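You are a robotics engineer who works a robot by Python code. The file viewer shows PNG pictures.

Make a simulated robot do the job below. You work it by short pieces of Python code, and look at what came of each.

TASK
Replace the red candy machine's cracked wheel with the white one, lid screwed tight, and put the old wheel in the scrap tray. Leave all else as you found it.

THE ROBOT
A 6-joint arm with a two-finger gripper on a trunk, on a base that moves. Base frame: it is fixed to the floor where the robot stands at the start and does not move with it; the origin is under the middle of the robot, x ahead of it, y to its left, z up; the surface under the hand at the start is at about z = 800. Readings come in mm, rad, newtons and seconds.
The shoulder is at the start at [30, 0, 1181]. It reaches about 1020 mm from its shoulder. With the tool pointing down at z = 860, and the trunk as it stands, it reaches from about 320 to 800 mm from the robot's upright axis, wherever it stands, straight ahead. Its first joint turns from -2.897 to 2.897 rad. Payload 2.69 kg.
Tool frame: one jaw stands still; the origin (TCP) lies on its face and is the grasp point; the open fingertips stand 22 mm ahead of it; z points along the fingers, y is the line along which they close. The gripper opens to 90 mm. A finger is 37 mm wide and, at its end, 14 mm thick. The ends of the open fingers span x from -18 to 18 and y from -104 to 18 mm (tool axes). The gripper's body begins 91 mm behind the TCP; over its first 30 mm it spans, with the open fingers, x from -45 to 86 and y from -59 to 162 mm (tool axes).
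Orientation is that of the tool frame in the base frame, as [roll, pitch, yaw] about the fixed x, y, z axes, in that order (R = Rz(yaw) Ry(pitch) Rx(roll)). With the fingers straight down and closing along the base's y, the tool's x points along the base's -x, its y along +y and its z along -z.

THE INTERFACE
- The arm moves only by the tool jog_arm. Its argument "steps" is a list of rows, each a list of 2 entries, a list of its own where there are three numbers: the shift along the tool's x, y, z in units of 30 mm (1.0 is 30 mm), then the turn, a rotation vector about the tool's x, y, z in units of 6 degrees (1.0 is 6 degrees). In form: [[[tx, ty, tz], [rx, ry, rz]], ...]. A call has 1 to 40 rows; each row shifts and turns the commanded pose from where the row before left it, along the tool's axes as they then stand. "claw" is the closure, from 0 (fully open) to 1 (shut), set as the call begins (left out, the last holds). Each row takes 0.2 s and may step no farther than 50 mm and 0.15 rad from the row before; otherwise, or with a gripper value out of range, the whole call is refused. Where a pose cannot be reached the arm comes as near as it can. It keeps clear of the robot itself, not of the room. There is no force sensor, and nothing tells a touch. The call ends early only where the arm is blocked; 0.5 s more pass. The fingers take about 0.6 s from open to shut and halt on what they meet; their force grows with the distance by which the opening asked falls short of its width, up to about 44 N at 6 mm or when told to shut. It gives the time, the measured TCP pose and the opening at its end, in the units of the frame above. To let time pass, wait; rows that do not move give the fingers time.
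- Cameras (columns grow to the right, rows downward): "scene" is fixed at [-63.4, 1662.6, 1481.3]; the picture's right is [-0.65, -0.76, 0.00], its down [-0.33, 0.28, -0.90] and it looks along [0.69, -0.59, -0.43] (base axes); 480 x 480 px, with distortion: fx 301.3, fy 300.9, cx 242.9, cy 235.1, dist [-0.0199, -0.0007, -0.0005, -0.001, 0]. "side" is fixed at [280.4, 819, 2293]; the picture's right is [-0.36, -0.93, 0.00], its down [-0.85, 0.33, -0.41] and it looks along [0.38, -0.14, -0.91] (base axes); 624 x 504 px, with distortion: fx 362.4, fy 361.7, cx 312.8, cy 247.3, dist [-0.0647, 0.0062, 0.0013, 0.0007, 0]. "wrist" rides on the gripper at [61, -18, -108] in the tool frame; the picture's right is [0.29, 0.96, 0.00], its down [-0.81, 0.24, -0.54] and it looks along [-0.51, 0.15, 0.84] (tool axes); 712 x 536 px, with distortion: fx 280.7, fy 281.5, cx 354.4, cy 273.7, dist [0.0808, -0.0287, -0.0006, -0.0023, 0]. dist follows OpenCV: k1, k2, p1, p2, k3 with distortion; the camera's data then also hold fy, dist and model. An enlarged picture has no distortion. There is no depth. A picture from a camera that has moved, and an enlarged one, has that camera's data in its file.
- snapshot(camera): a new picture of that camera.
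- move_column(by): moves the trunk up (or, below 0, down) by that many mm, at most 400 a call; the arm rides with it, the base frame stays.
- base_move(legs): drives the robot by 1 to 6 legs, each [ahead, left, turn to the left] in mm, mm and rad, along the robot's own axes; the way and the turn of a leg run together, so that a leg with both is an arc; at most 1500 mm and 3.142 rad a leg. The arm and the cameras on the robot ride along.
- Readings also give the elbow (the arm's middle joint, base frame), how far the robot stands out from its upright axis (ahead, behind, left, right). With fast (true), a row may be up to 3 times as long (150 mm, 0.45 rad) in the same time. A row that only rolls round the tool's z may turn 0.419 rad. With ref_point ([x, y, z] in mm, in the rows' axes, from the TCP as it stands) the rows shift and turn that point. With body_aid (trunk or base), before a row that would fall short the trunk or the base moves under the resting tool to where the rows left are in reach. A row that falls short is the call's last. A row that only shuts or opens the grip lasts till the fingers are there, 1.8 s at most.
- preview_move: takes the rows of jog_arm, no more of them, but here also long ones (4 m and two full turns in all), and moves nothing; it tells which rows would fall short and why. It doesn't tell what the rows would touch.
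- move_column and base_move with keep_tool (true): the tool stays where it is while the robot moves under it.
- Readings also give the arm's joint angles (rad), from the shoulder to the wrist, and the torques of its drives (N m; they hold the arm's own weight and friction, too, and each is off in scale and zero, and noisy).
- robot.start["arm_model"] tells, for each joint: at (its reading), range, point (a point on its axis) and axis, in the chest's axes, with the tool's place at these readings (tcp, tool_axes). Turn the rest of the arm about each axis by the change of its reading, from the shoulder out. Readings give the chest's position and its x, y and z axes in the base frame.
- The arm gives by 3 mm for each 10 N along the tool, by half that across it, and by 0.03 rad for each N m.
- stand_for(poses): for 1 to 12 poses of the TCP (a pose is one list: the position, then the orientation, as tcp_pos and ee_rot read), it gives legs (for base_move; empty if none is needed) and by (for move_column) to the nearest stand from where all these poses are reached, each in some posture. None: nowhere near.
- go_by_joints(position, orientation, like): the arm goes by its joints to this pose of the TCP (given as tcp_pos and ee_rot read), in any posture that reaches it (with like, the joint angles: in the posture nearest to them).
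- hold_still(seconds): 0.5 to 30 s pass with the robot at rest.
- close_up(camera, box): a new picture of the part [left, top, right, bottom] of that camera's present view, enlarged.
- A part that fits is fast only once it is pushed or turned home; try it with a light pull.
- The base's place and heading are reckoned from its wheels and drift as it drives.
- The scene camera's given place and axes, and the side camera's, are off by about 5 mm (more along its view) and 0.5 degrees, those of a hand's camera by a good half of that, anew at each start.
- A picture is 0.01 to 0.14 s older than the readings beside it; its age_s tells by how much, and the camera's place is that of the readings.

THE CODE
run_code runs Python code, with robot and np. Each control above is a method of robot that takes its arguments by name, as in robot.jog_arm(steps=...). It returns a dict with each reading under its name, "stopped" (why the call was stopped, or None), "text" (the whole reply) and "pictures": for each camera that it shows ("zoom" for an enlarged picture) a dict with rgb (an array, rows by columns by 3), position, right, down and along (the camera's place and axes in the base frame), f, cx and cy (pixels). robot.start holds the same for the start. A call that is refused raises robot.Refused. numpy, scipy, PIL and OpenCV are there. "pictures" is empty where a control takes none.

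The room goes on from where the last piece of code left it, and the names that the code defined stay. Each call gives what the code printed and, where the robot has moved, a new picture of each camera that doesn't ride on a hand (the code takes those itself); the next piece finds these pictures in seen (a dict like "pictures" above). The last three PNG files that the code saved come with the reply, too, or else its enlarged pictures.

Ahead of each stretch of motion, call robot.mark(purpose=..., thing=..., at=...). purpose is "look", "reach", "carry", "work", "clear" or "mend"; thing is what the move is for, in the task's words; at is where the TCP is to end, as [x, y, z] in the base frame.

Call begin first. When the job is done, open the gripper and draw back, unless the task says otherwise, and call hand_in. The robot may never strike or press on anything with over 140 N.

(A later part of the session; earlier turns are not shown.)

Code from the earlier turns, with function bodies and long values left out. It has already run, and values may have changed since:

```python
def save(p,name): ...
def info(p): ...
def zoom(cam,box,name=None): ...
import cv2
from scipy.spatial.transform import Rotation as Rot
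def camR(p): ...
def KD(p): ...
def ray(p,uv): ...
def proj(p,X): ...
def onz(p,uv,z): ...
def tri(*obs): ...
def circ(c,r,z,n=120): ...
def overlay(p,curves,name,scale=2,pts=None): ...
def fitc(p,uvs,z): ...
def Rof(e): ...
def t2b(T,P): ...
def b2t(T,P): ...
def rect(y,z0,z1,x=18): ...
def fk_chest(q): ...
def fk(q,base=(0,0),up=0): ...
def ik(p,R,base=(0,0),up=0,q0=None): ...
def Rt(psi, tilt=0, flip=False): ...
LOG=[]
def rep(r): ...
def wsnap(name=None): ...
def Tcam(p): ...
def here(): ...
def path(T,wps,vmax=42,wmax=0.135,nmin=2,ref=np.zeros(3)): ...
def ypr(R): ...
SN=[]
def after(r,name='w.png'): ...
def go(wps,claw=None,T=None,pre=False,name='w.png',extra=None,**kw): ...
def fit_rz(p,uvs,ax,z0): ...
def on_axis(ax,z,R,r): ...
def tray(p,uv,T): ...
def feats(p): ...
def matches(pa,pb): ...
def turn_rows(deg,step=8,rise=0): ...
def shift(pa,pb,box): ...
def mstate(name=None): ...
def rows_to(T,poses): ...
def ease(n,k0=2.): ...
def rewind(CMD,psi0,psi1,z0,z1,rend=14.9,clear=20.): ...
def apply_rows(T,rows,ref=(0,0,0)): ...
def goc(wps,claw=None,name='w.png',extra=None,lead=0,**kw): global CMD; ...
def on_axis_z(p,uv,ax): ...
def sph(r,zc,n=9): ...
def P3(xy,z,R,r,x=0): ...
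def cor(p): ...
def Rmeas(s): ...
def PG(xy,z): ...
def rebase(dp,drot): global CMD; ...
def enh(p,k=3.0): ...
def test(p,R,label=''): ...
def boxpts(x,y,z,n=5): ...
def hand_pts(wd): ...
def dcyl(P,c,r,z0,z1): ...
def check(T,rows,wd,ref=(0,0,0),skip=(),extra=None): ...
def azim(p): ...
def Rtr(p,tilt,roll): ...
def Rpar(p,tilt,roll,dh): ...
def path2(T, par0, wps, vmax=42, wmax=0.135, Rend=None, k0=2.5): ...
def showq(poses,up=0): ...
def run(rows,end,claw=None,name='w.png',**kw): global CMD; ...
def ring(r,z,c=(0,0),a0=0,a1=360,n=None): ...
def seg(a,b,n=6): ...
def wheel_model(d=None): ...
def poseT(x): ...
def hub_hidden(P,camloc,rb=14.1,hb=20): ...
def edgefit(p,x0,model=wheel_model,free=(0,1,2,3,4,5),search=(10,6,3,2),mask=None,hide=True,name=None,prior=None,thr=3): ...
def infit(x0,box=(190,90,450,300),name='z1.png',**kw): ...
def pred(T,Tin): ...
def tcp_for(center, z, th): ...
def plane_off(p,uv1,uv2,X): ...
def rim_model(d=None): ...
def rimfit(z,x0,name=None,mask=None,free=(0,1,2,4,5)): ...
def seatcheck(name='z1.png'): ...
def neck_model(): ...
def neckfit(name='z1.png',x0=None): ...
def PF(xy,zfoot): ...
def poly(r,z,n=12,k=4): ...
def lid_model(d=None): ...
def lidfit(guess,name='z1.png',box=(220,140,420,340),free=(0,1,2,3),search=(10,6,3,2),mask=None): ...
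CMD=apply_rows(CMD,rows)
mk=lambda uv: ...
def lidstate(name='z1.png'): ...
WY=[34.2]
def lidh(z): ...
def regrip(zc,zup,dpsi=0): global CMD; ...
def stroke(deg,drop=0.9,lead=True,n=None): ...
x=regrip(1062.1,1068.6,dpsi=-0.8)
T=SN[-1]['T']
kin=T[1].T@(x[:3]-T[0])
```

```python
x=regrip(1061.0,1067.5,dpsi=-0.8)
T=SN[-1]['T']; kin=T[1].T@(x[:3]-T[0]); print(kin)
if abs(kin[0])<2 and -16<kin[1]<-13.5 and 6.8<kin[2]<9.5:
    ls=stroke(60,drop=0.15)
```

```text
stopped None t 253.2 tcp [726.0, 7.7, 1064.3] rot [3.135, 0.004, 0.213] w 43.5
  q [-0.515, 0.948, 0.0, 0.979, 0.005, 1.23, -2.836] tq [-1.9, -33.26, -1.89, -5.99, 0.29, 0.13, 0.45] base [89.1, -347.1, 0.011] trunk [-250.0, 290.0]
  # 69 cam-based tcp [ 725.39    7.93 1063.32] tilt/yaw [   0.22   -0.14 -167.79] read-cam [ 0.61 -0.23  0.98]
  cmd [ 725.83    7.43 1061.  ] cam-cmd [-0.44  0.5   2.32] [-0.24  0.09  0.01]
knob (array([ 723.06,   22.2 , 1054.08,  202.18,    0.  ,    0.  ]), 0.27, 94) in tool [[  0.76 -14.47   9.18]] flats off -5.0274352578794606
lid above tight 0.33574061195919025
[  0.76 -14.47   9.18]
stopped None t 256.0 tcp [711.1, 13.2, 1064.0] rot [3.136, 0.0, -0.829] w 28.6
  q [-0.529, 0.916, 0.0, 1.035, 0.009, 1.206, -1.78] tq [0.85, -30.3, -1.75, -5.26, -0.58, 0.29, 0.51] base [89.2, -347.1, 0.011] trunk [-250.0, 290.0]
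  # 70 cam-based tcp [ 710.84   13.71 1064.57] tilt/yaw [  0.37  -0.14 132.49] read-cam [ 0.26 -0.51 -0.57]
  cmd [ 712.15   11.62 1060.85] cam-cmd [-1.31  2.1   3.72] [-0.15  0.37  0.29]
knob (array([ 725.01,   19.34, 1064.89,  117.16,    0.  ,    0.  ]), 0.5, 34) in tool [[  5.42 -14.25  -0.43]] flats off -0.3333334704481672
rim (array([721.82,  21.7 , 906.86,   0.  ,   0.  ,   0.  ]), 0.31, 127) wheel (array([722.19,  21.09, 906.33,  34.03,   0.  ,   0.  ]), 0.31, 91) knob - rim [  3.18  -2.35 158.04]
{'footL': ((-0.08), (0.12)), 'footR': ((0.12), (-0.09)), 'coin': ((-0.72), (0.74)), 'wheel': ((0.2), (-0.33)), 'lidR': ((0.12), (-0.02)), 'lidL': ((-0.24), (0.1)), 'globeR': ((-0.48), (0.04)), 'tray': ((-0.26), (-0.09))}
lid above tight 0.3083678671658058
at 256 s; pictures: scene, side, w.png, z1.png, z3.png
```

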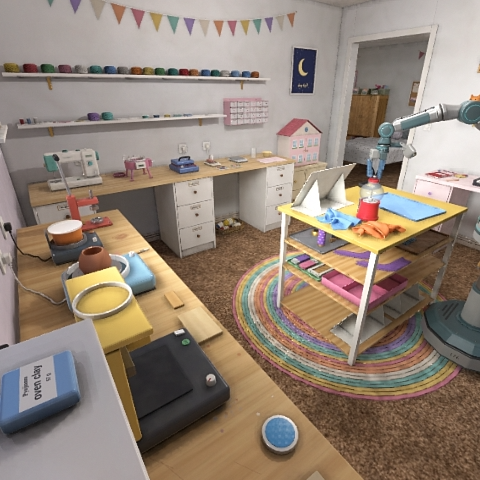

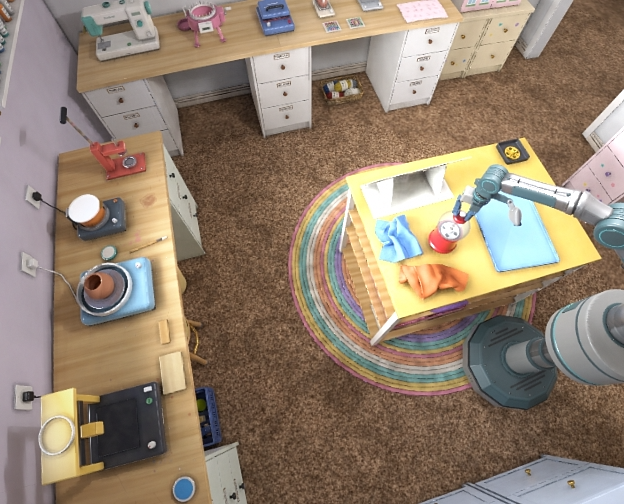

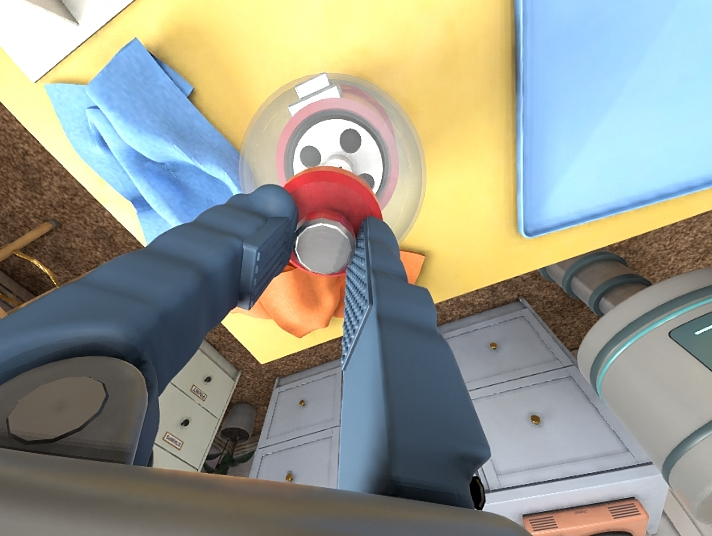

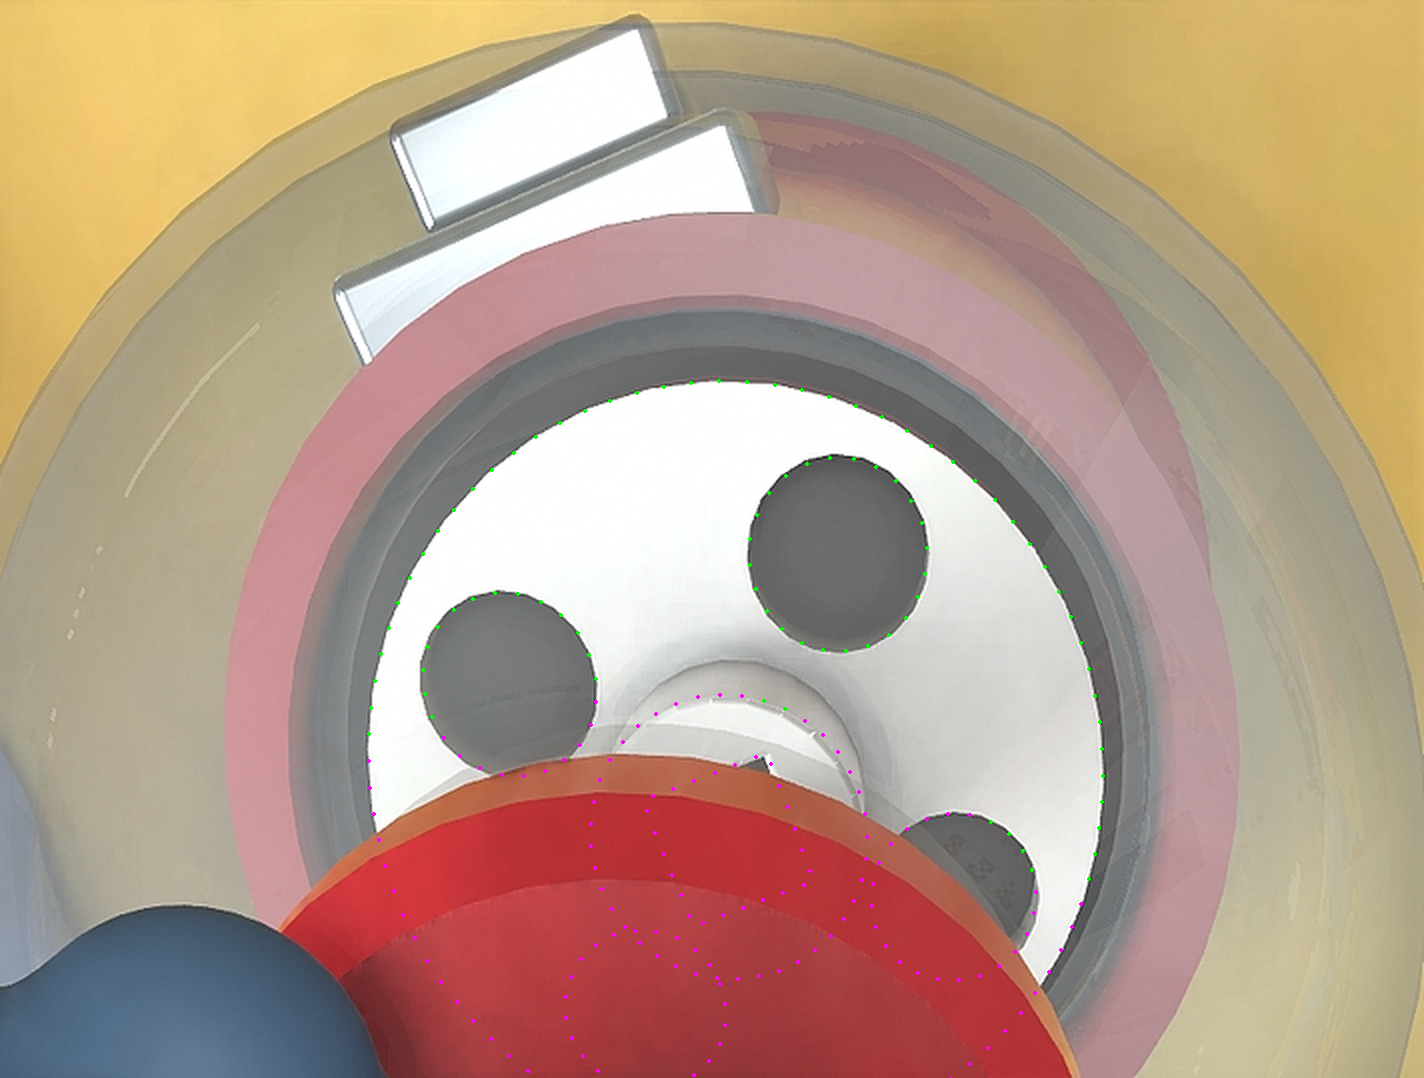

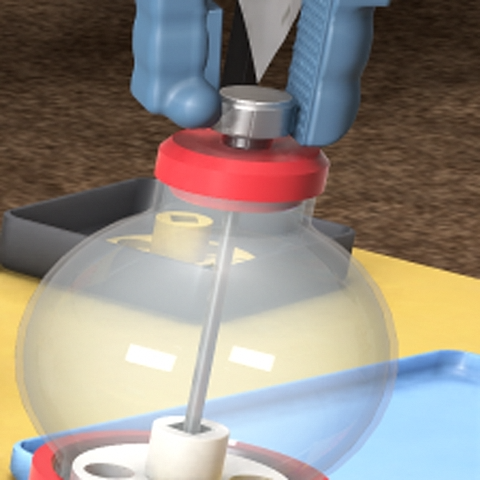

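```python
T=SN[-1]['T']; psi=ypr(T[1])[2]
x,z=lidfit(np.r_[t2b(T,[0.5,-14.2,10.4])[0],psi+15,0,0],search=(12,7,4,2))
z2=zoom('scene',[366,168,382,184],'z2.png')
z3=zoom('side',[445,200,480,235],'z3.png')
for s in SN[-8:]: print(s['T'][0], ypr(s['T'][1]))
```

```text
knob (array([ 721.49,   22.53, 1052.79,  148.1 ,    0.  ,    0.  ]), 0.32, 83) in tool [[  0.72 -13.89  11.69]] flats off 0.6095843103625498
[ 726.09    8.93 1065.03] [   0.06   -0.2  -170.15]
[ 732.57   11.81 1063.67] [   0.11   -0.12 -137.31]
[ 724.99    8.   1063.77] [   0.12   -0.03 -166.81]
[ 732.54   10.91 1062.32] [   0.13   -0.08 -136.72]
[ 726.44    7.89 1064.06] [  -0.01   -0.43 -167.64]
[ 732.73   10.45 1061.86] [   0.16   -0.1  -137.45]
[ 725.39    7.93 1063.32] [   0.22   -0.14 -167.79]
[ 710.84   13.71 1064.57] [  0.37  -0.14 132.49]
at 256 s; pictures: z1.png, z2.png, z3.png
```

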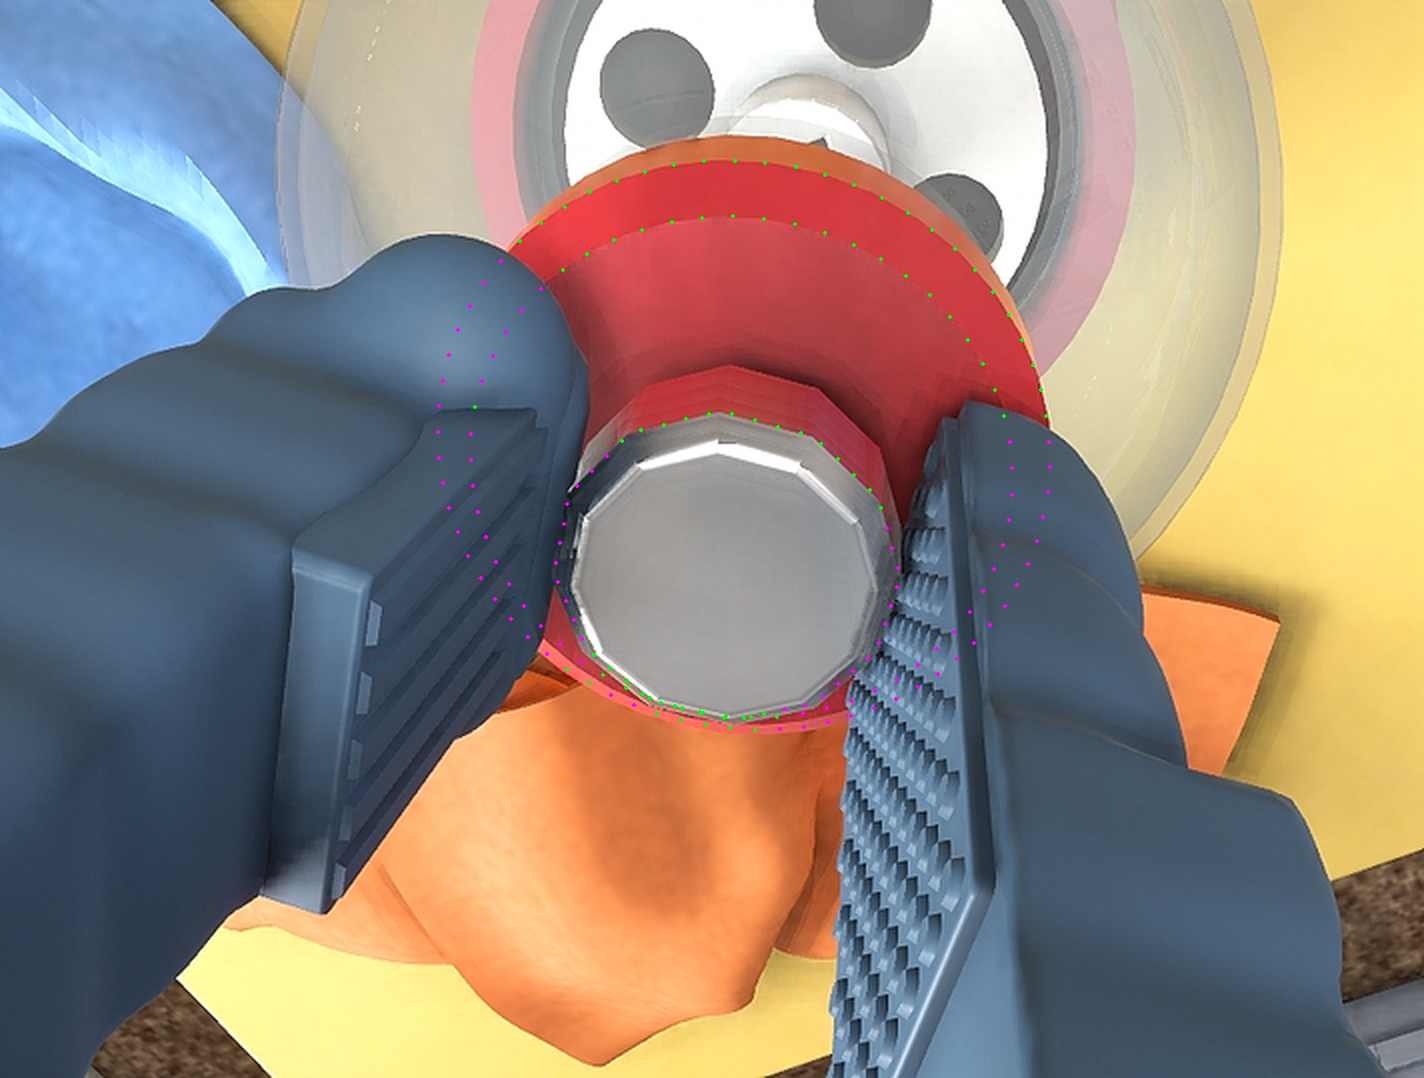

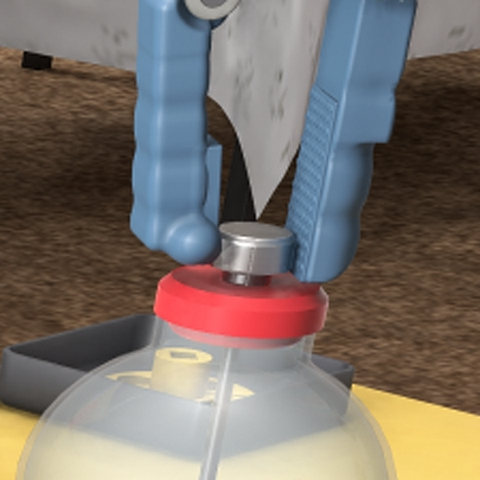

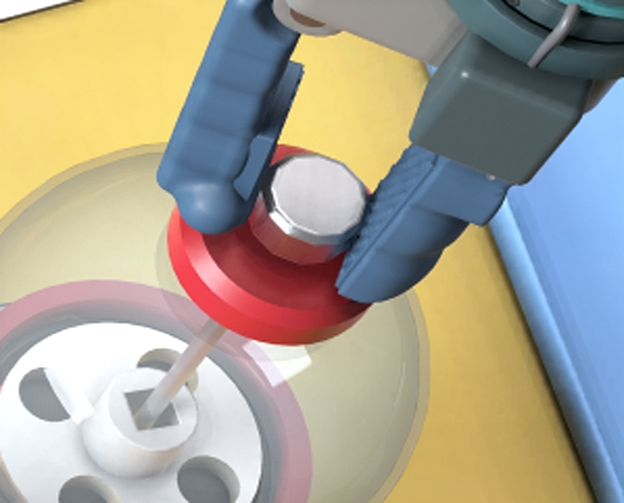

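```python
KIN=np.array([0.7,-13.9,11.3])
def lidstate(name='z1.png'):
    global KIN
    T=SN[-1]['T']; psi=ypr(T[1])[2]
    best=None
    xl_,_=lidfit(np.r_[t2b(T,KIN)[0],psi+15,0,0],search=(14,9,5,3,2),name='z2.png')
    z=zoom('wrist',[265,70,405,205])
    hull=cv2.convexHull(proj(cor(z),np.vstack([circ(xl_,31,xl_[2]-30.5),circ(xl_,31,xl_[2]-20)])).astype(np.float32))
    mk=lambda uv: np.array([cv2.pointPolygonTest(hull,(float(a),float(b)),True)<-4 for a,b in uv])&(uv[:,1]<440)
    xr_=edgefit(cor(z),[722.5,22,907.3,0,0,0],model=rim_model,free=(0,1,2),hide=False,search=(14,8,4,2),mask=mk)
    xw_=edgefit(cor(z),[*xr_[0][:2],xr_[0][2]-0.9,WY[0],0,0],free=(0,1,2,3),search=(12,6,3,2),mask=mk,name=name)
    print('rim',xr_,'wheel',xw_,'knob - rim',xl_[:3]-xr_[0][:3]); return xl_,xr_[0],xw_
ls=stroke(20,drop=0.0,lead=False)
```

```text
stopped None t 257.0 tcp [710.1, 16.9, 1065.6] rot [3.134, -0.001, -1.177] w 28.6
  q [-0.534, 0.916, 0.0, 1.037, 0.01, 1.206, -1.428] tq [-0.43, -32.01, -1.9, -5.06, -0.1, 0.39, 0.5] base [89.1, -347.1, 0.011] trunk [-250.0, 290.0]
  # 71 cam-based tcp [ 709.27   16.81 1064.82] tilt/yaw [  0.29  -0.12 112.55] read-cam [0.83 0.09 0.78]
  cmd [ 709.45   15.78 1060.85] cam-cmd [-0.17  1.03  3.97] [-0.    0.31  0.35]
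knob (array([ 722.45,   21.25, 1054.1 ,  128.2 ,    0.  ,    0.  ]), 0.26, 85) in tool [[  0.97 -13.93  10.65]] flats off 0.6505308148561824
rim (array([722.55,  20.65, 907.31,   0.  ,   0.  ,   0.  ]), 0.41, 130) wheel (array([722.94,  20.01, 906.99,  34.03,   0.  ,   0.  ]), 0.32, 106) knob - rim [ -0.1    0.6  146.79]
{'footL': ((-0.08), (0.11)), 'footR': ((0.08), (-0.11)), 'coin': ((-0.72), (0.74)), 'wheel': ((0.2), (-0.32)), 'lidR': ((-0.62), (-12.0)), 'lidL': ((-0.21), (0.28)), 'globeR': ((-0.51), (0.09)), 'tray': ((-0.26), (-0.09))}
lid above tight 0.2754440122246076
at 257 s; pictures: scene, side, z2.png, z1.png, z3.png
```

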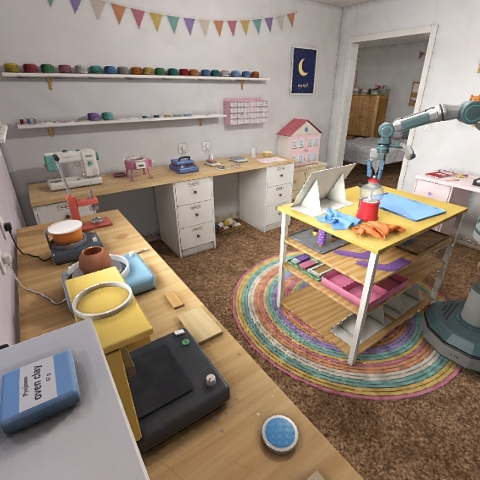

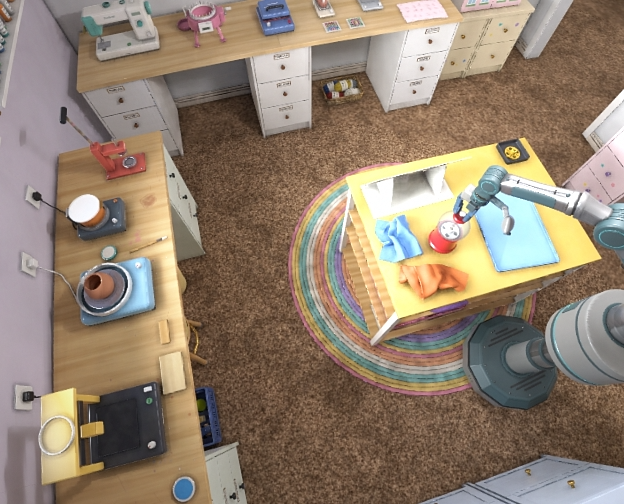

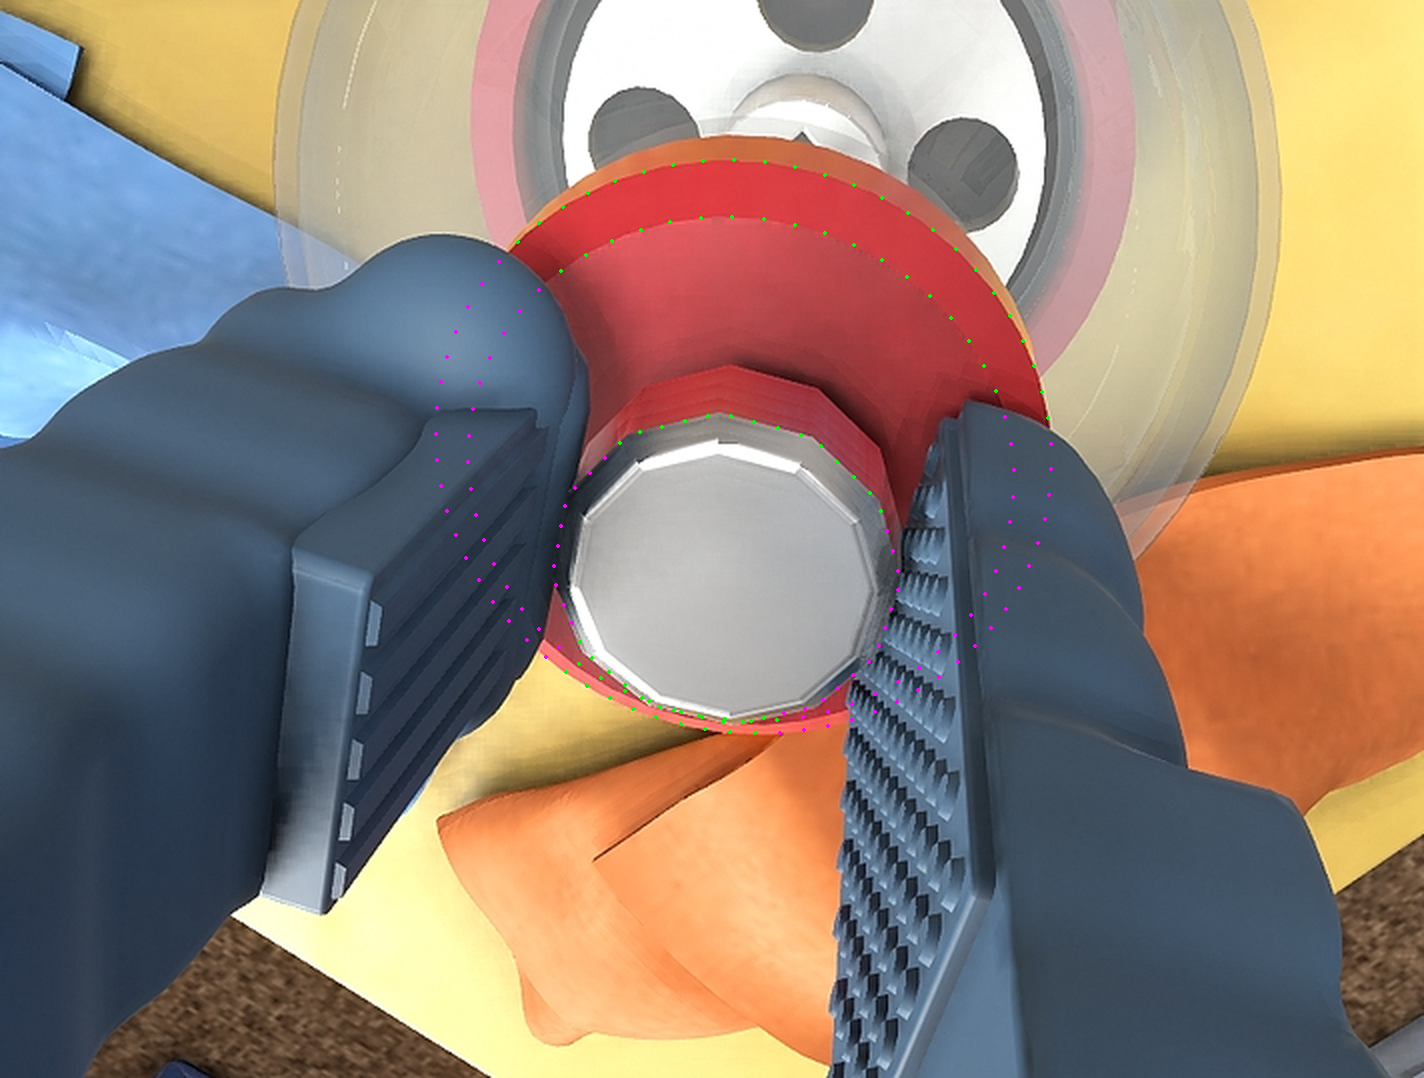

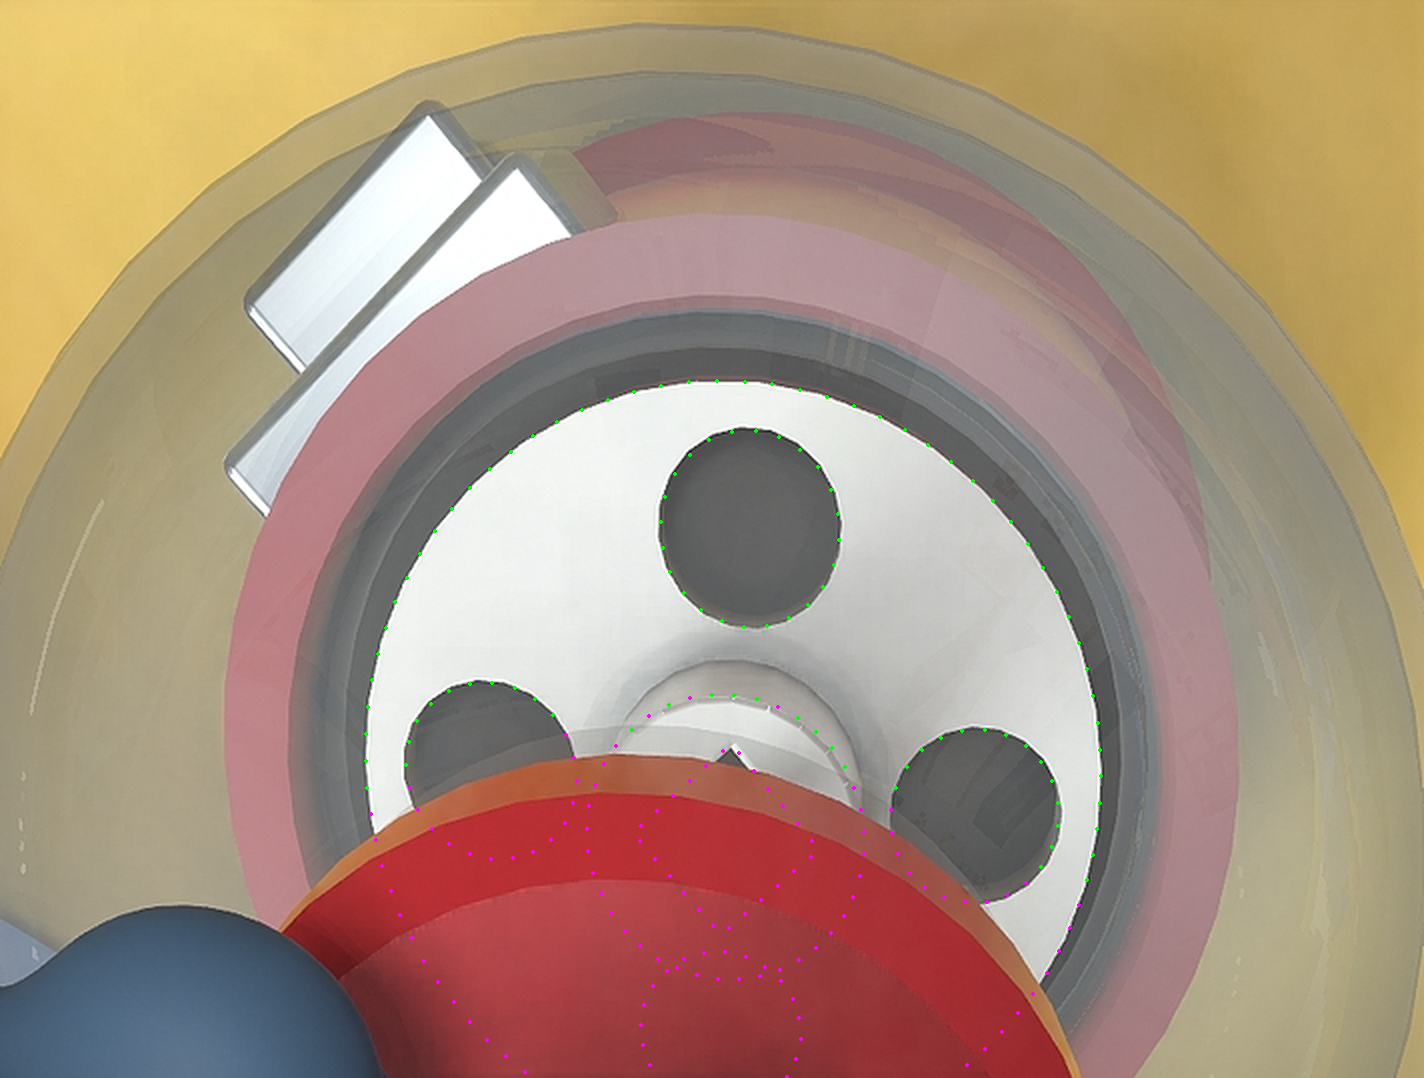

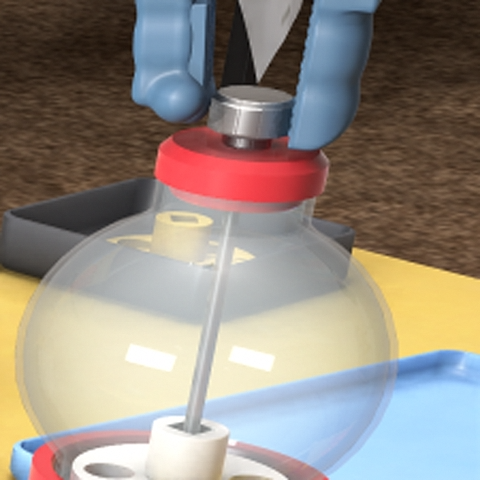

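```python
KIN=np.array([0.9,-13.9,10.8])
print(LOG[-1].keys())
def tighten(nmax,deg=22):
    for i in range(nmax):
        xl_,xr_,xw_=stroke(deg,drop=0.0,lead=False)
        T=SN[-1]['T']; psi=ypr(T[1])[2]
        fo=(xl_[3]-psi)%30-15
        r=LOG[-1]; tq=[v for k,v in r.items() if 'torq' in k][0]
        lag=np.degrees(Rot.from_matrix(T[1]@CMD[1].T).as_rotvec())[2]
        print('>>> step',i,'psi',round(psi,1),'flats',round(fo,2),'wheel yaw',round(xw_[0][3],2),'fit',xw_[1:],'tq7',tq[-1],'lag',round(lag,2))
        if abs(fo-0.6)>2.5 or abs(xw_[0][3]-34.05)>0.7 or xw_[2]<70 or tq[-1]>0.72 or lag>1.0: break
tighten(5)
```

```text
dict_keys(['stopped', 'text', 'time_s', 'tcp_pos', 'ee_rot', 'gripper_width', 'joint angles', 'joint torques', 'elbow', "joints allow a turn about the tool's z of", 'trunk travel left (down, up)', 'robot x, y, heading', 'stands out', 'chest position', 'chest axes'])
stopped None t 258.0 tcp [709.6, 23.2, 1065.4] rot [3.137, 0.0, -1.561] w 28.6
  q [-0.541, 0.922, 0.0, 1.026, 0.012, 1.21, -1.038] tq [-0.76, -32.27, -1.94, -4.94, 0.03, 0.84, 0.62] base [89.1, -347.1, 0.011] trunk [-250.0, 290.0]
  # 72 cam-based tcp [ 708.77   22.09 1064.48] tilt/yaw [ 0.34  0.03 90.75] read-cam [0.83 1.11 0.92]
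  cmd [ 708.31   21.12 1060.85] cam-cmd [0.46 0.97 3.63] [-0.03  0.34  0.55]
knob (array([ 722.64,   21.24, 1053.86,  106.56,    0.  ,    0.  ]), 0.22, 82) in tool [[  1.03 -13.92  10.54]] flats off 0.8193675065266746
rim (array([722.37,  20.32, 907.05,   0.  ,   0.  ,   0.  ]), 0.3, 131) wheel (array([722.73,  19.7 , 906.88,  34.15,   0.  ,   0.  ]), 0.27, 104) knob - rim [  0.27   0.92 146.81]
{'footL': ((-0.06), (0.09)), 'footR': ((0.09), (-0.11)), 'coin': ((-0.72), (0.75)), 'wheel': ((0.19), (-0.32)), 'lidR': (np.int64(-12), np.int64(-12)), 'lidL': ((-0.18), (0.25)), 'globeR': ((-0.51), (0.1)), 'tray': ((-0.24), (-0.09))}
lid above tight 0.26738963984434333
>>> step 0 psi 90.7 flats 0.82 wheel yaw 34.15 fit (0.27, 104) tq7 0.62 lag 0.55
stopped None t 259.0 tcp [710.1, 29.4, 1064.5] rot [3.135, -0.002, -1.929] w 28.6
  q [-0.546, 0.934, 0.0, 1.0, 0.016, 1.222, -0.665] tq [0.24, -32.31, -1.89, -5.11, 0.26, 0.88, 0.98] base [89.1, -347.1, 0.011] trunk [-250.0, 290.0]
  # 73 cam-based tcp [ 709.13   27.67 1065.31] tilt/yaw [ 0.42  0.03 69.56] read-cam [ 0.97  1.73 -0.81]
  cmd [ 709.26   26.49 1060.85] cam-cmd [-0.13  1.18  4.46] [0.13 0.4  1.36]
knob (array([ 721.67,   21.43, 1054.41,   87.46,    0.  ,    0.  ]), 0.22, 86) in tool [[  1.47 -14.01  10.8 ]] flats off 2.9074314547672344
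rim (array([721.18,  20.81, 908.12,   0.  ,   0.  ,   0.  ]), 0.39, 130) wheel (array([721.52,  20.2 , 907.79,  34.02,   0.  ,   0.  ]), 0.29, 104) knob - rim [  0.49   0.61 146.29]
{'footL': ((-0.07), (0.08)), 'footR': ((0.1), (-0.13)), 'coin': ((-0.74), (0.67)), 'wheel': ((0.16), (-0.34)), 'lidR': ((0.18), (-0.14)), 'lidL': ((-0.19), (0.16)), 'globeR': ((-0.59), (0.1)), 'tray': ((-0.28), (-0.1))}
lid above tight 0.02104337018939672
>>> step 1 psi 69.6 flats 2.91 wheel yaw 34.02 fit (0.29, 104) tq7 0.98 lag 1.36
at 259 s; pictures: scene, side, z2.png, z1.png, z3.png
```

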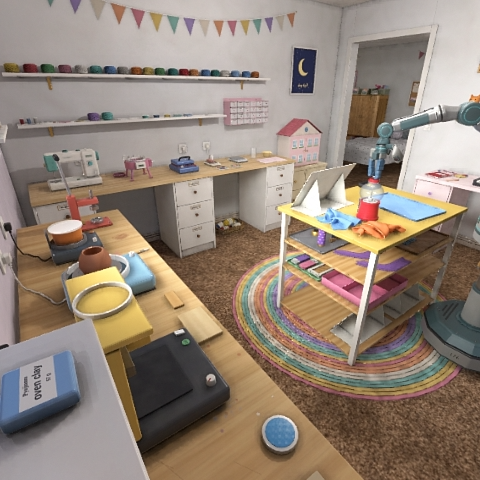

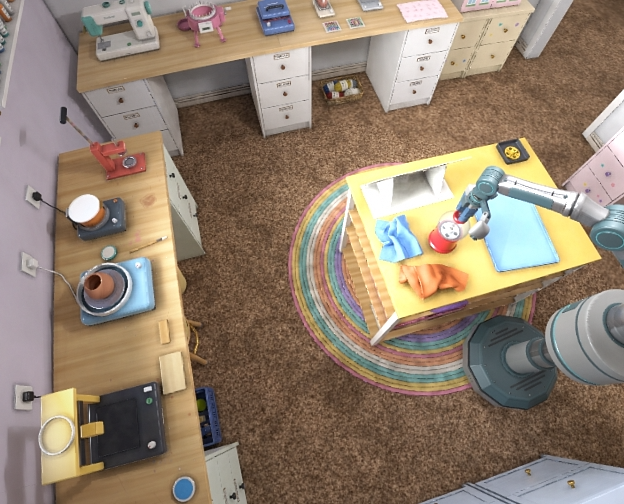

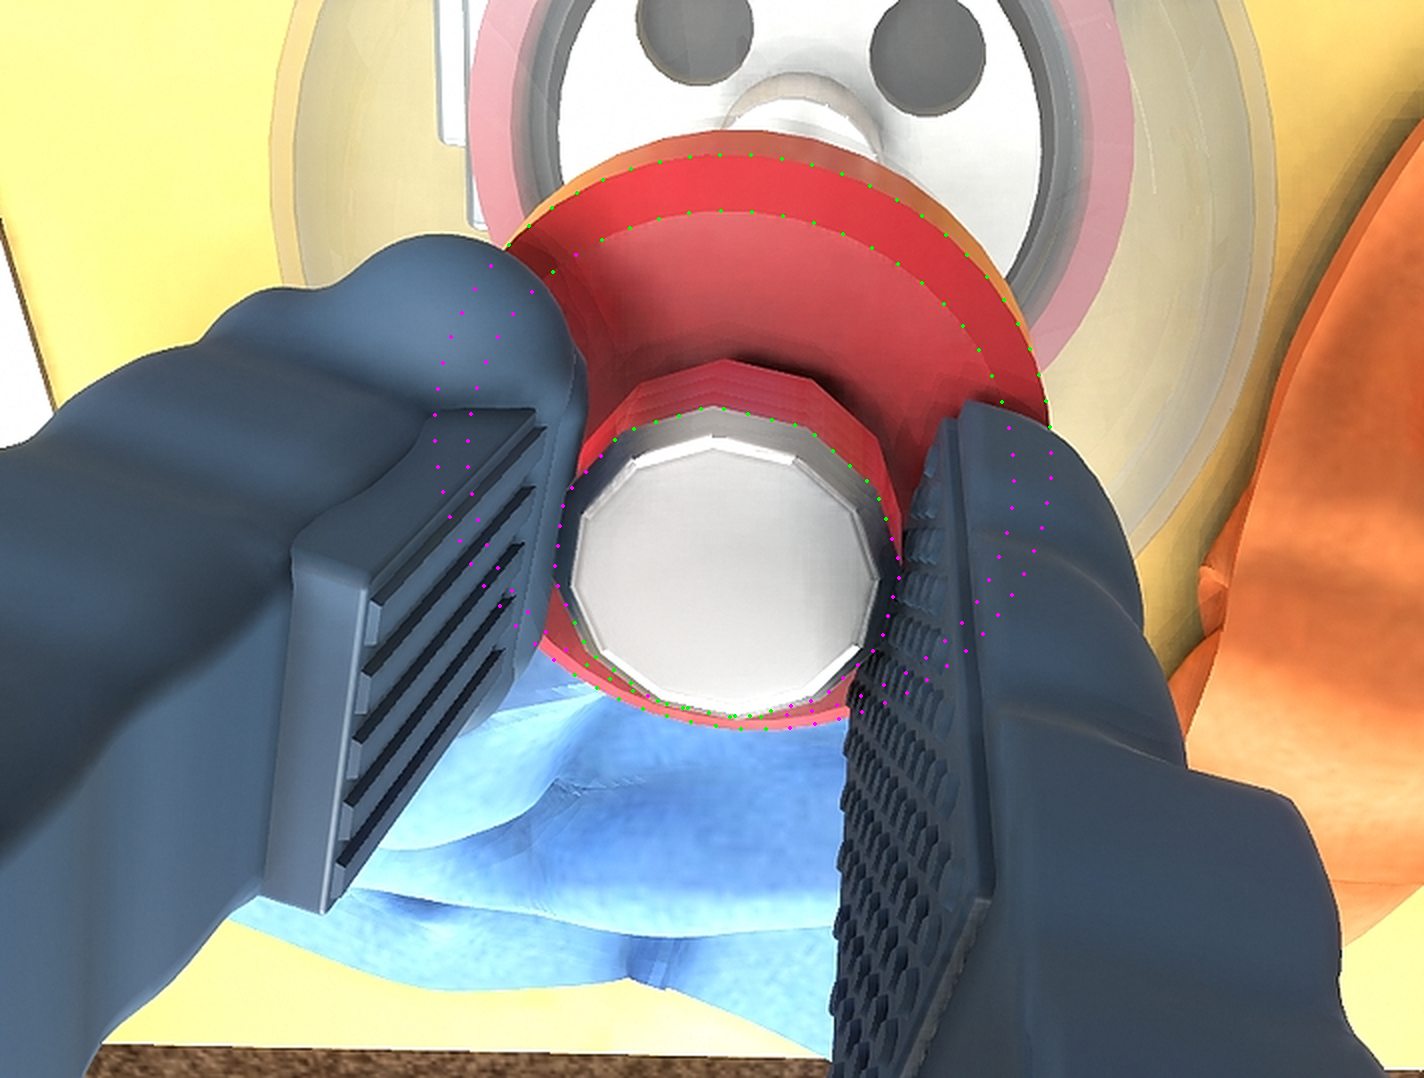

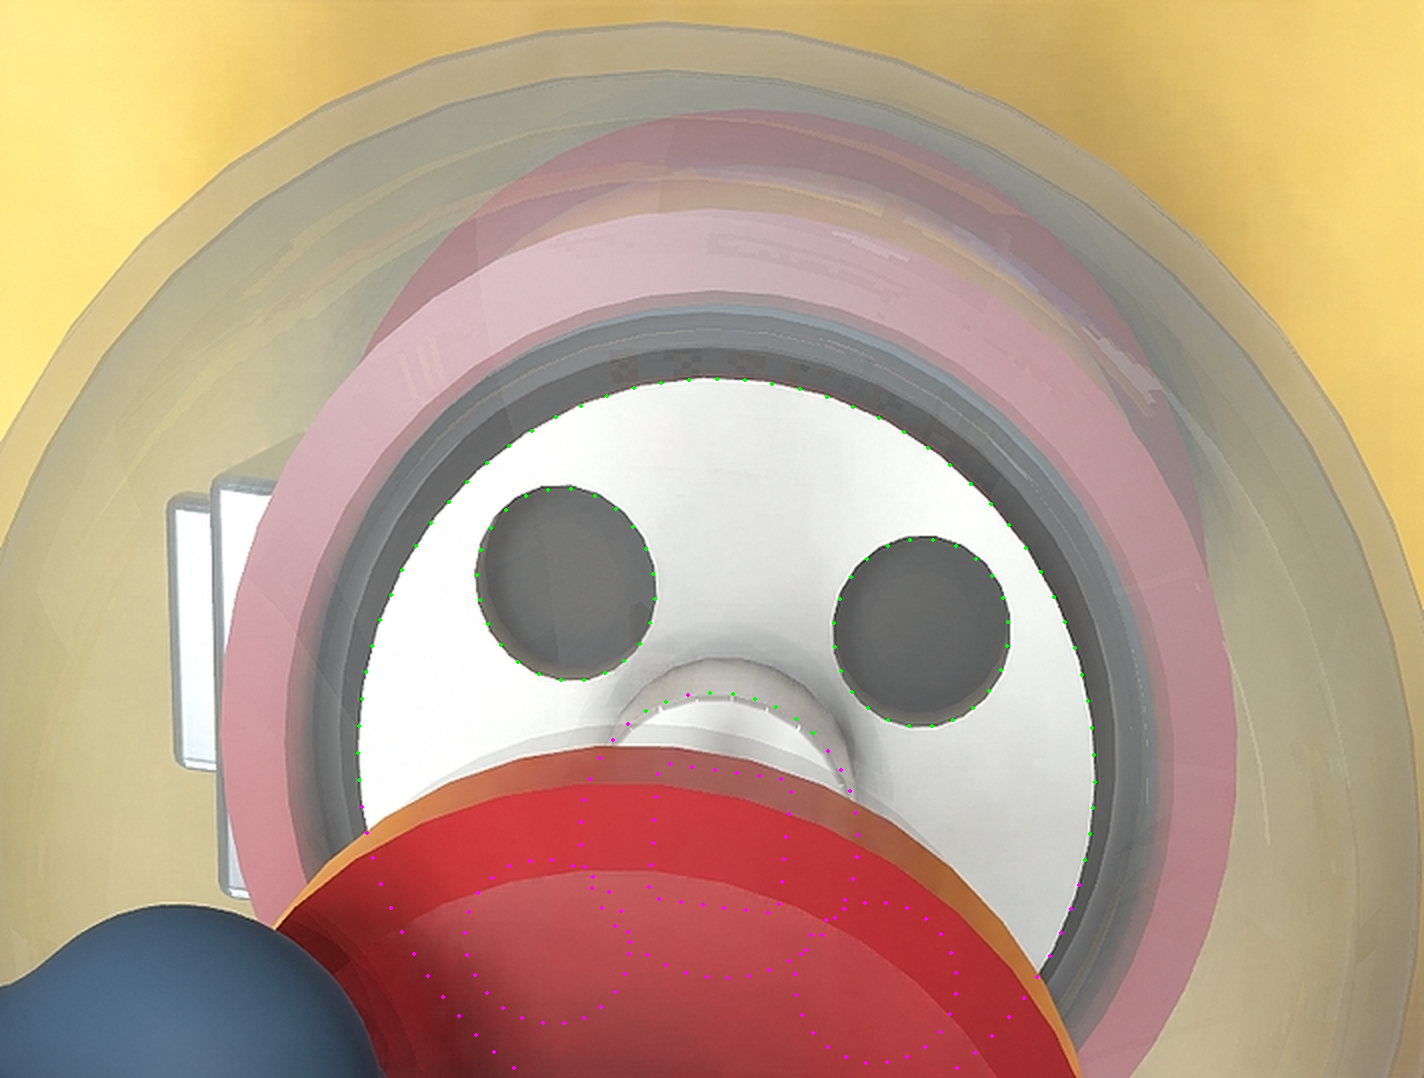

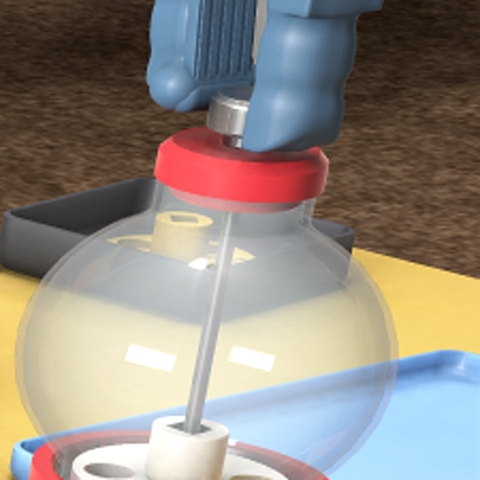

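```python
KIN=np.array([1.6,-14.0,10.8])
tighten(1,deg=9)
```

```text
stopped None t 259.7 tcp [710.1, 29.9, 1065.1] rot [3.136, -0.007, -2.091] w 28.6
  q [-0.55, 0.944, 0.0, 0.984, 0.01, 1.232, -0.499] tq [-0.76, -30.79, -1.92, -5.42, 0.55, 0.25, 0.83] base [89.1, -347.1, 0.011] trunk [-250.0, 290.0]
  # 74 cam-based tcp [ 711.36   28.73 1065.  ] tilt/yaw [ 0.26  0.27 60.25] read-cam [-1.26  1.17  0.1 ]
  cmd [ 710.22   28.52 1060.85] cam-cmd [1.14 0.21 4.15] [-0.1   0.36  1.05]
knob (array([ 723.02,   21.12, 1054.1 ,   86.17,    0.  ,    0.  ]), 0.23, 86) in tool [[  0.77 -13.95  10.84]] flats off 10.91509002683054
rim (array([722.39,  20.61, 908.09,   0.  ,   0.  ,   0.  ]), 0.46, 129) wheel (array([722.72,  19.98, 907.78,  33.14,   0.  ,   0.  ]), 0.27, 103) knob - rim [  0.63   0.51 146.01]
{'footL': ((0.07), (0.03)), 'footR': ((0.17), (-0.35)), 'coin': ((-0.08), (-0.16)), 'wheel': ((0.2), (-0.65)), 'lidR': ((0.28), (-0.27)), 'lidL': ((-0.03), (-0.0)), 'globeR': ((-0.42), (0.03)), 'tray': ((-0.29), (-0.11))}
lid above tight 0.29470715801104375
>>> step 0 psi 60.3 flats 10.92 wheel yaw 33.14 fit (0.27, 103) tq7 0.83 lag 1.05
at 260 s; pictures: scene, side, z2.png, z1.png, z3.png
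```

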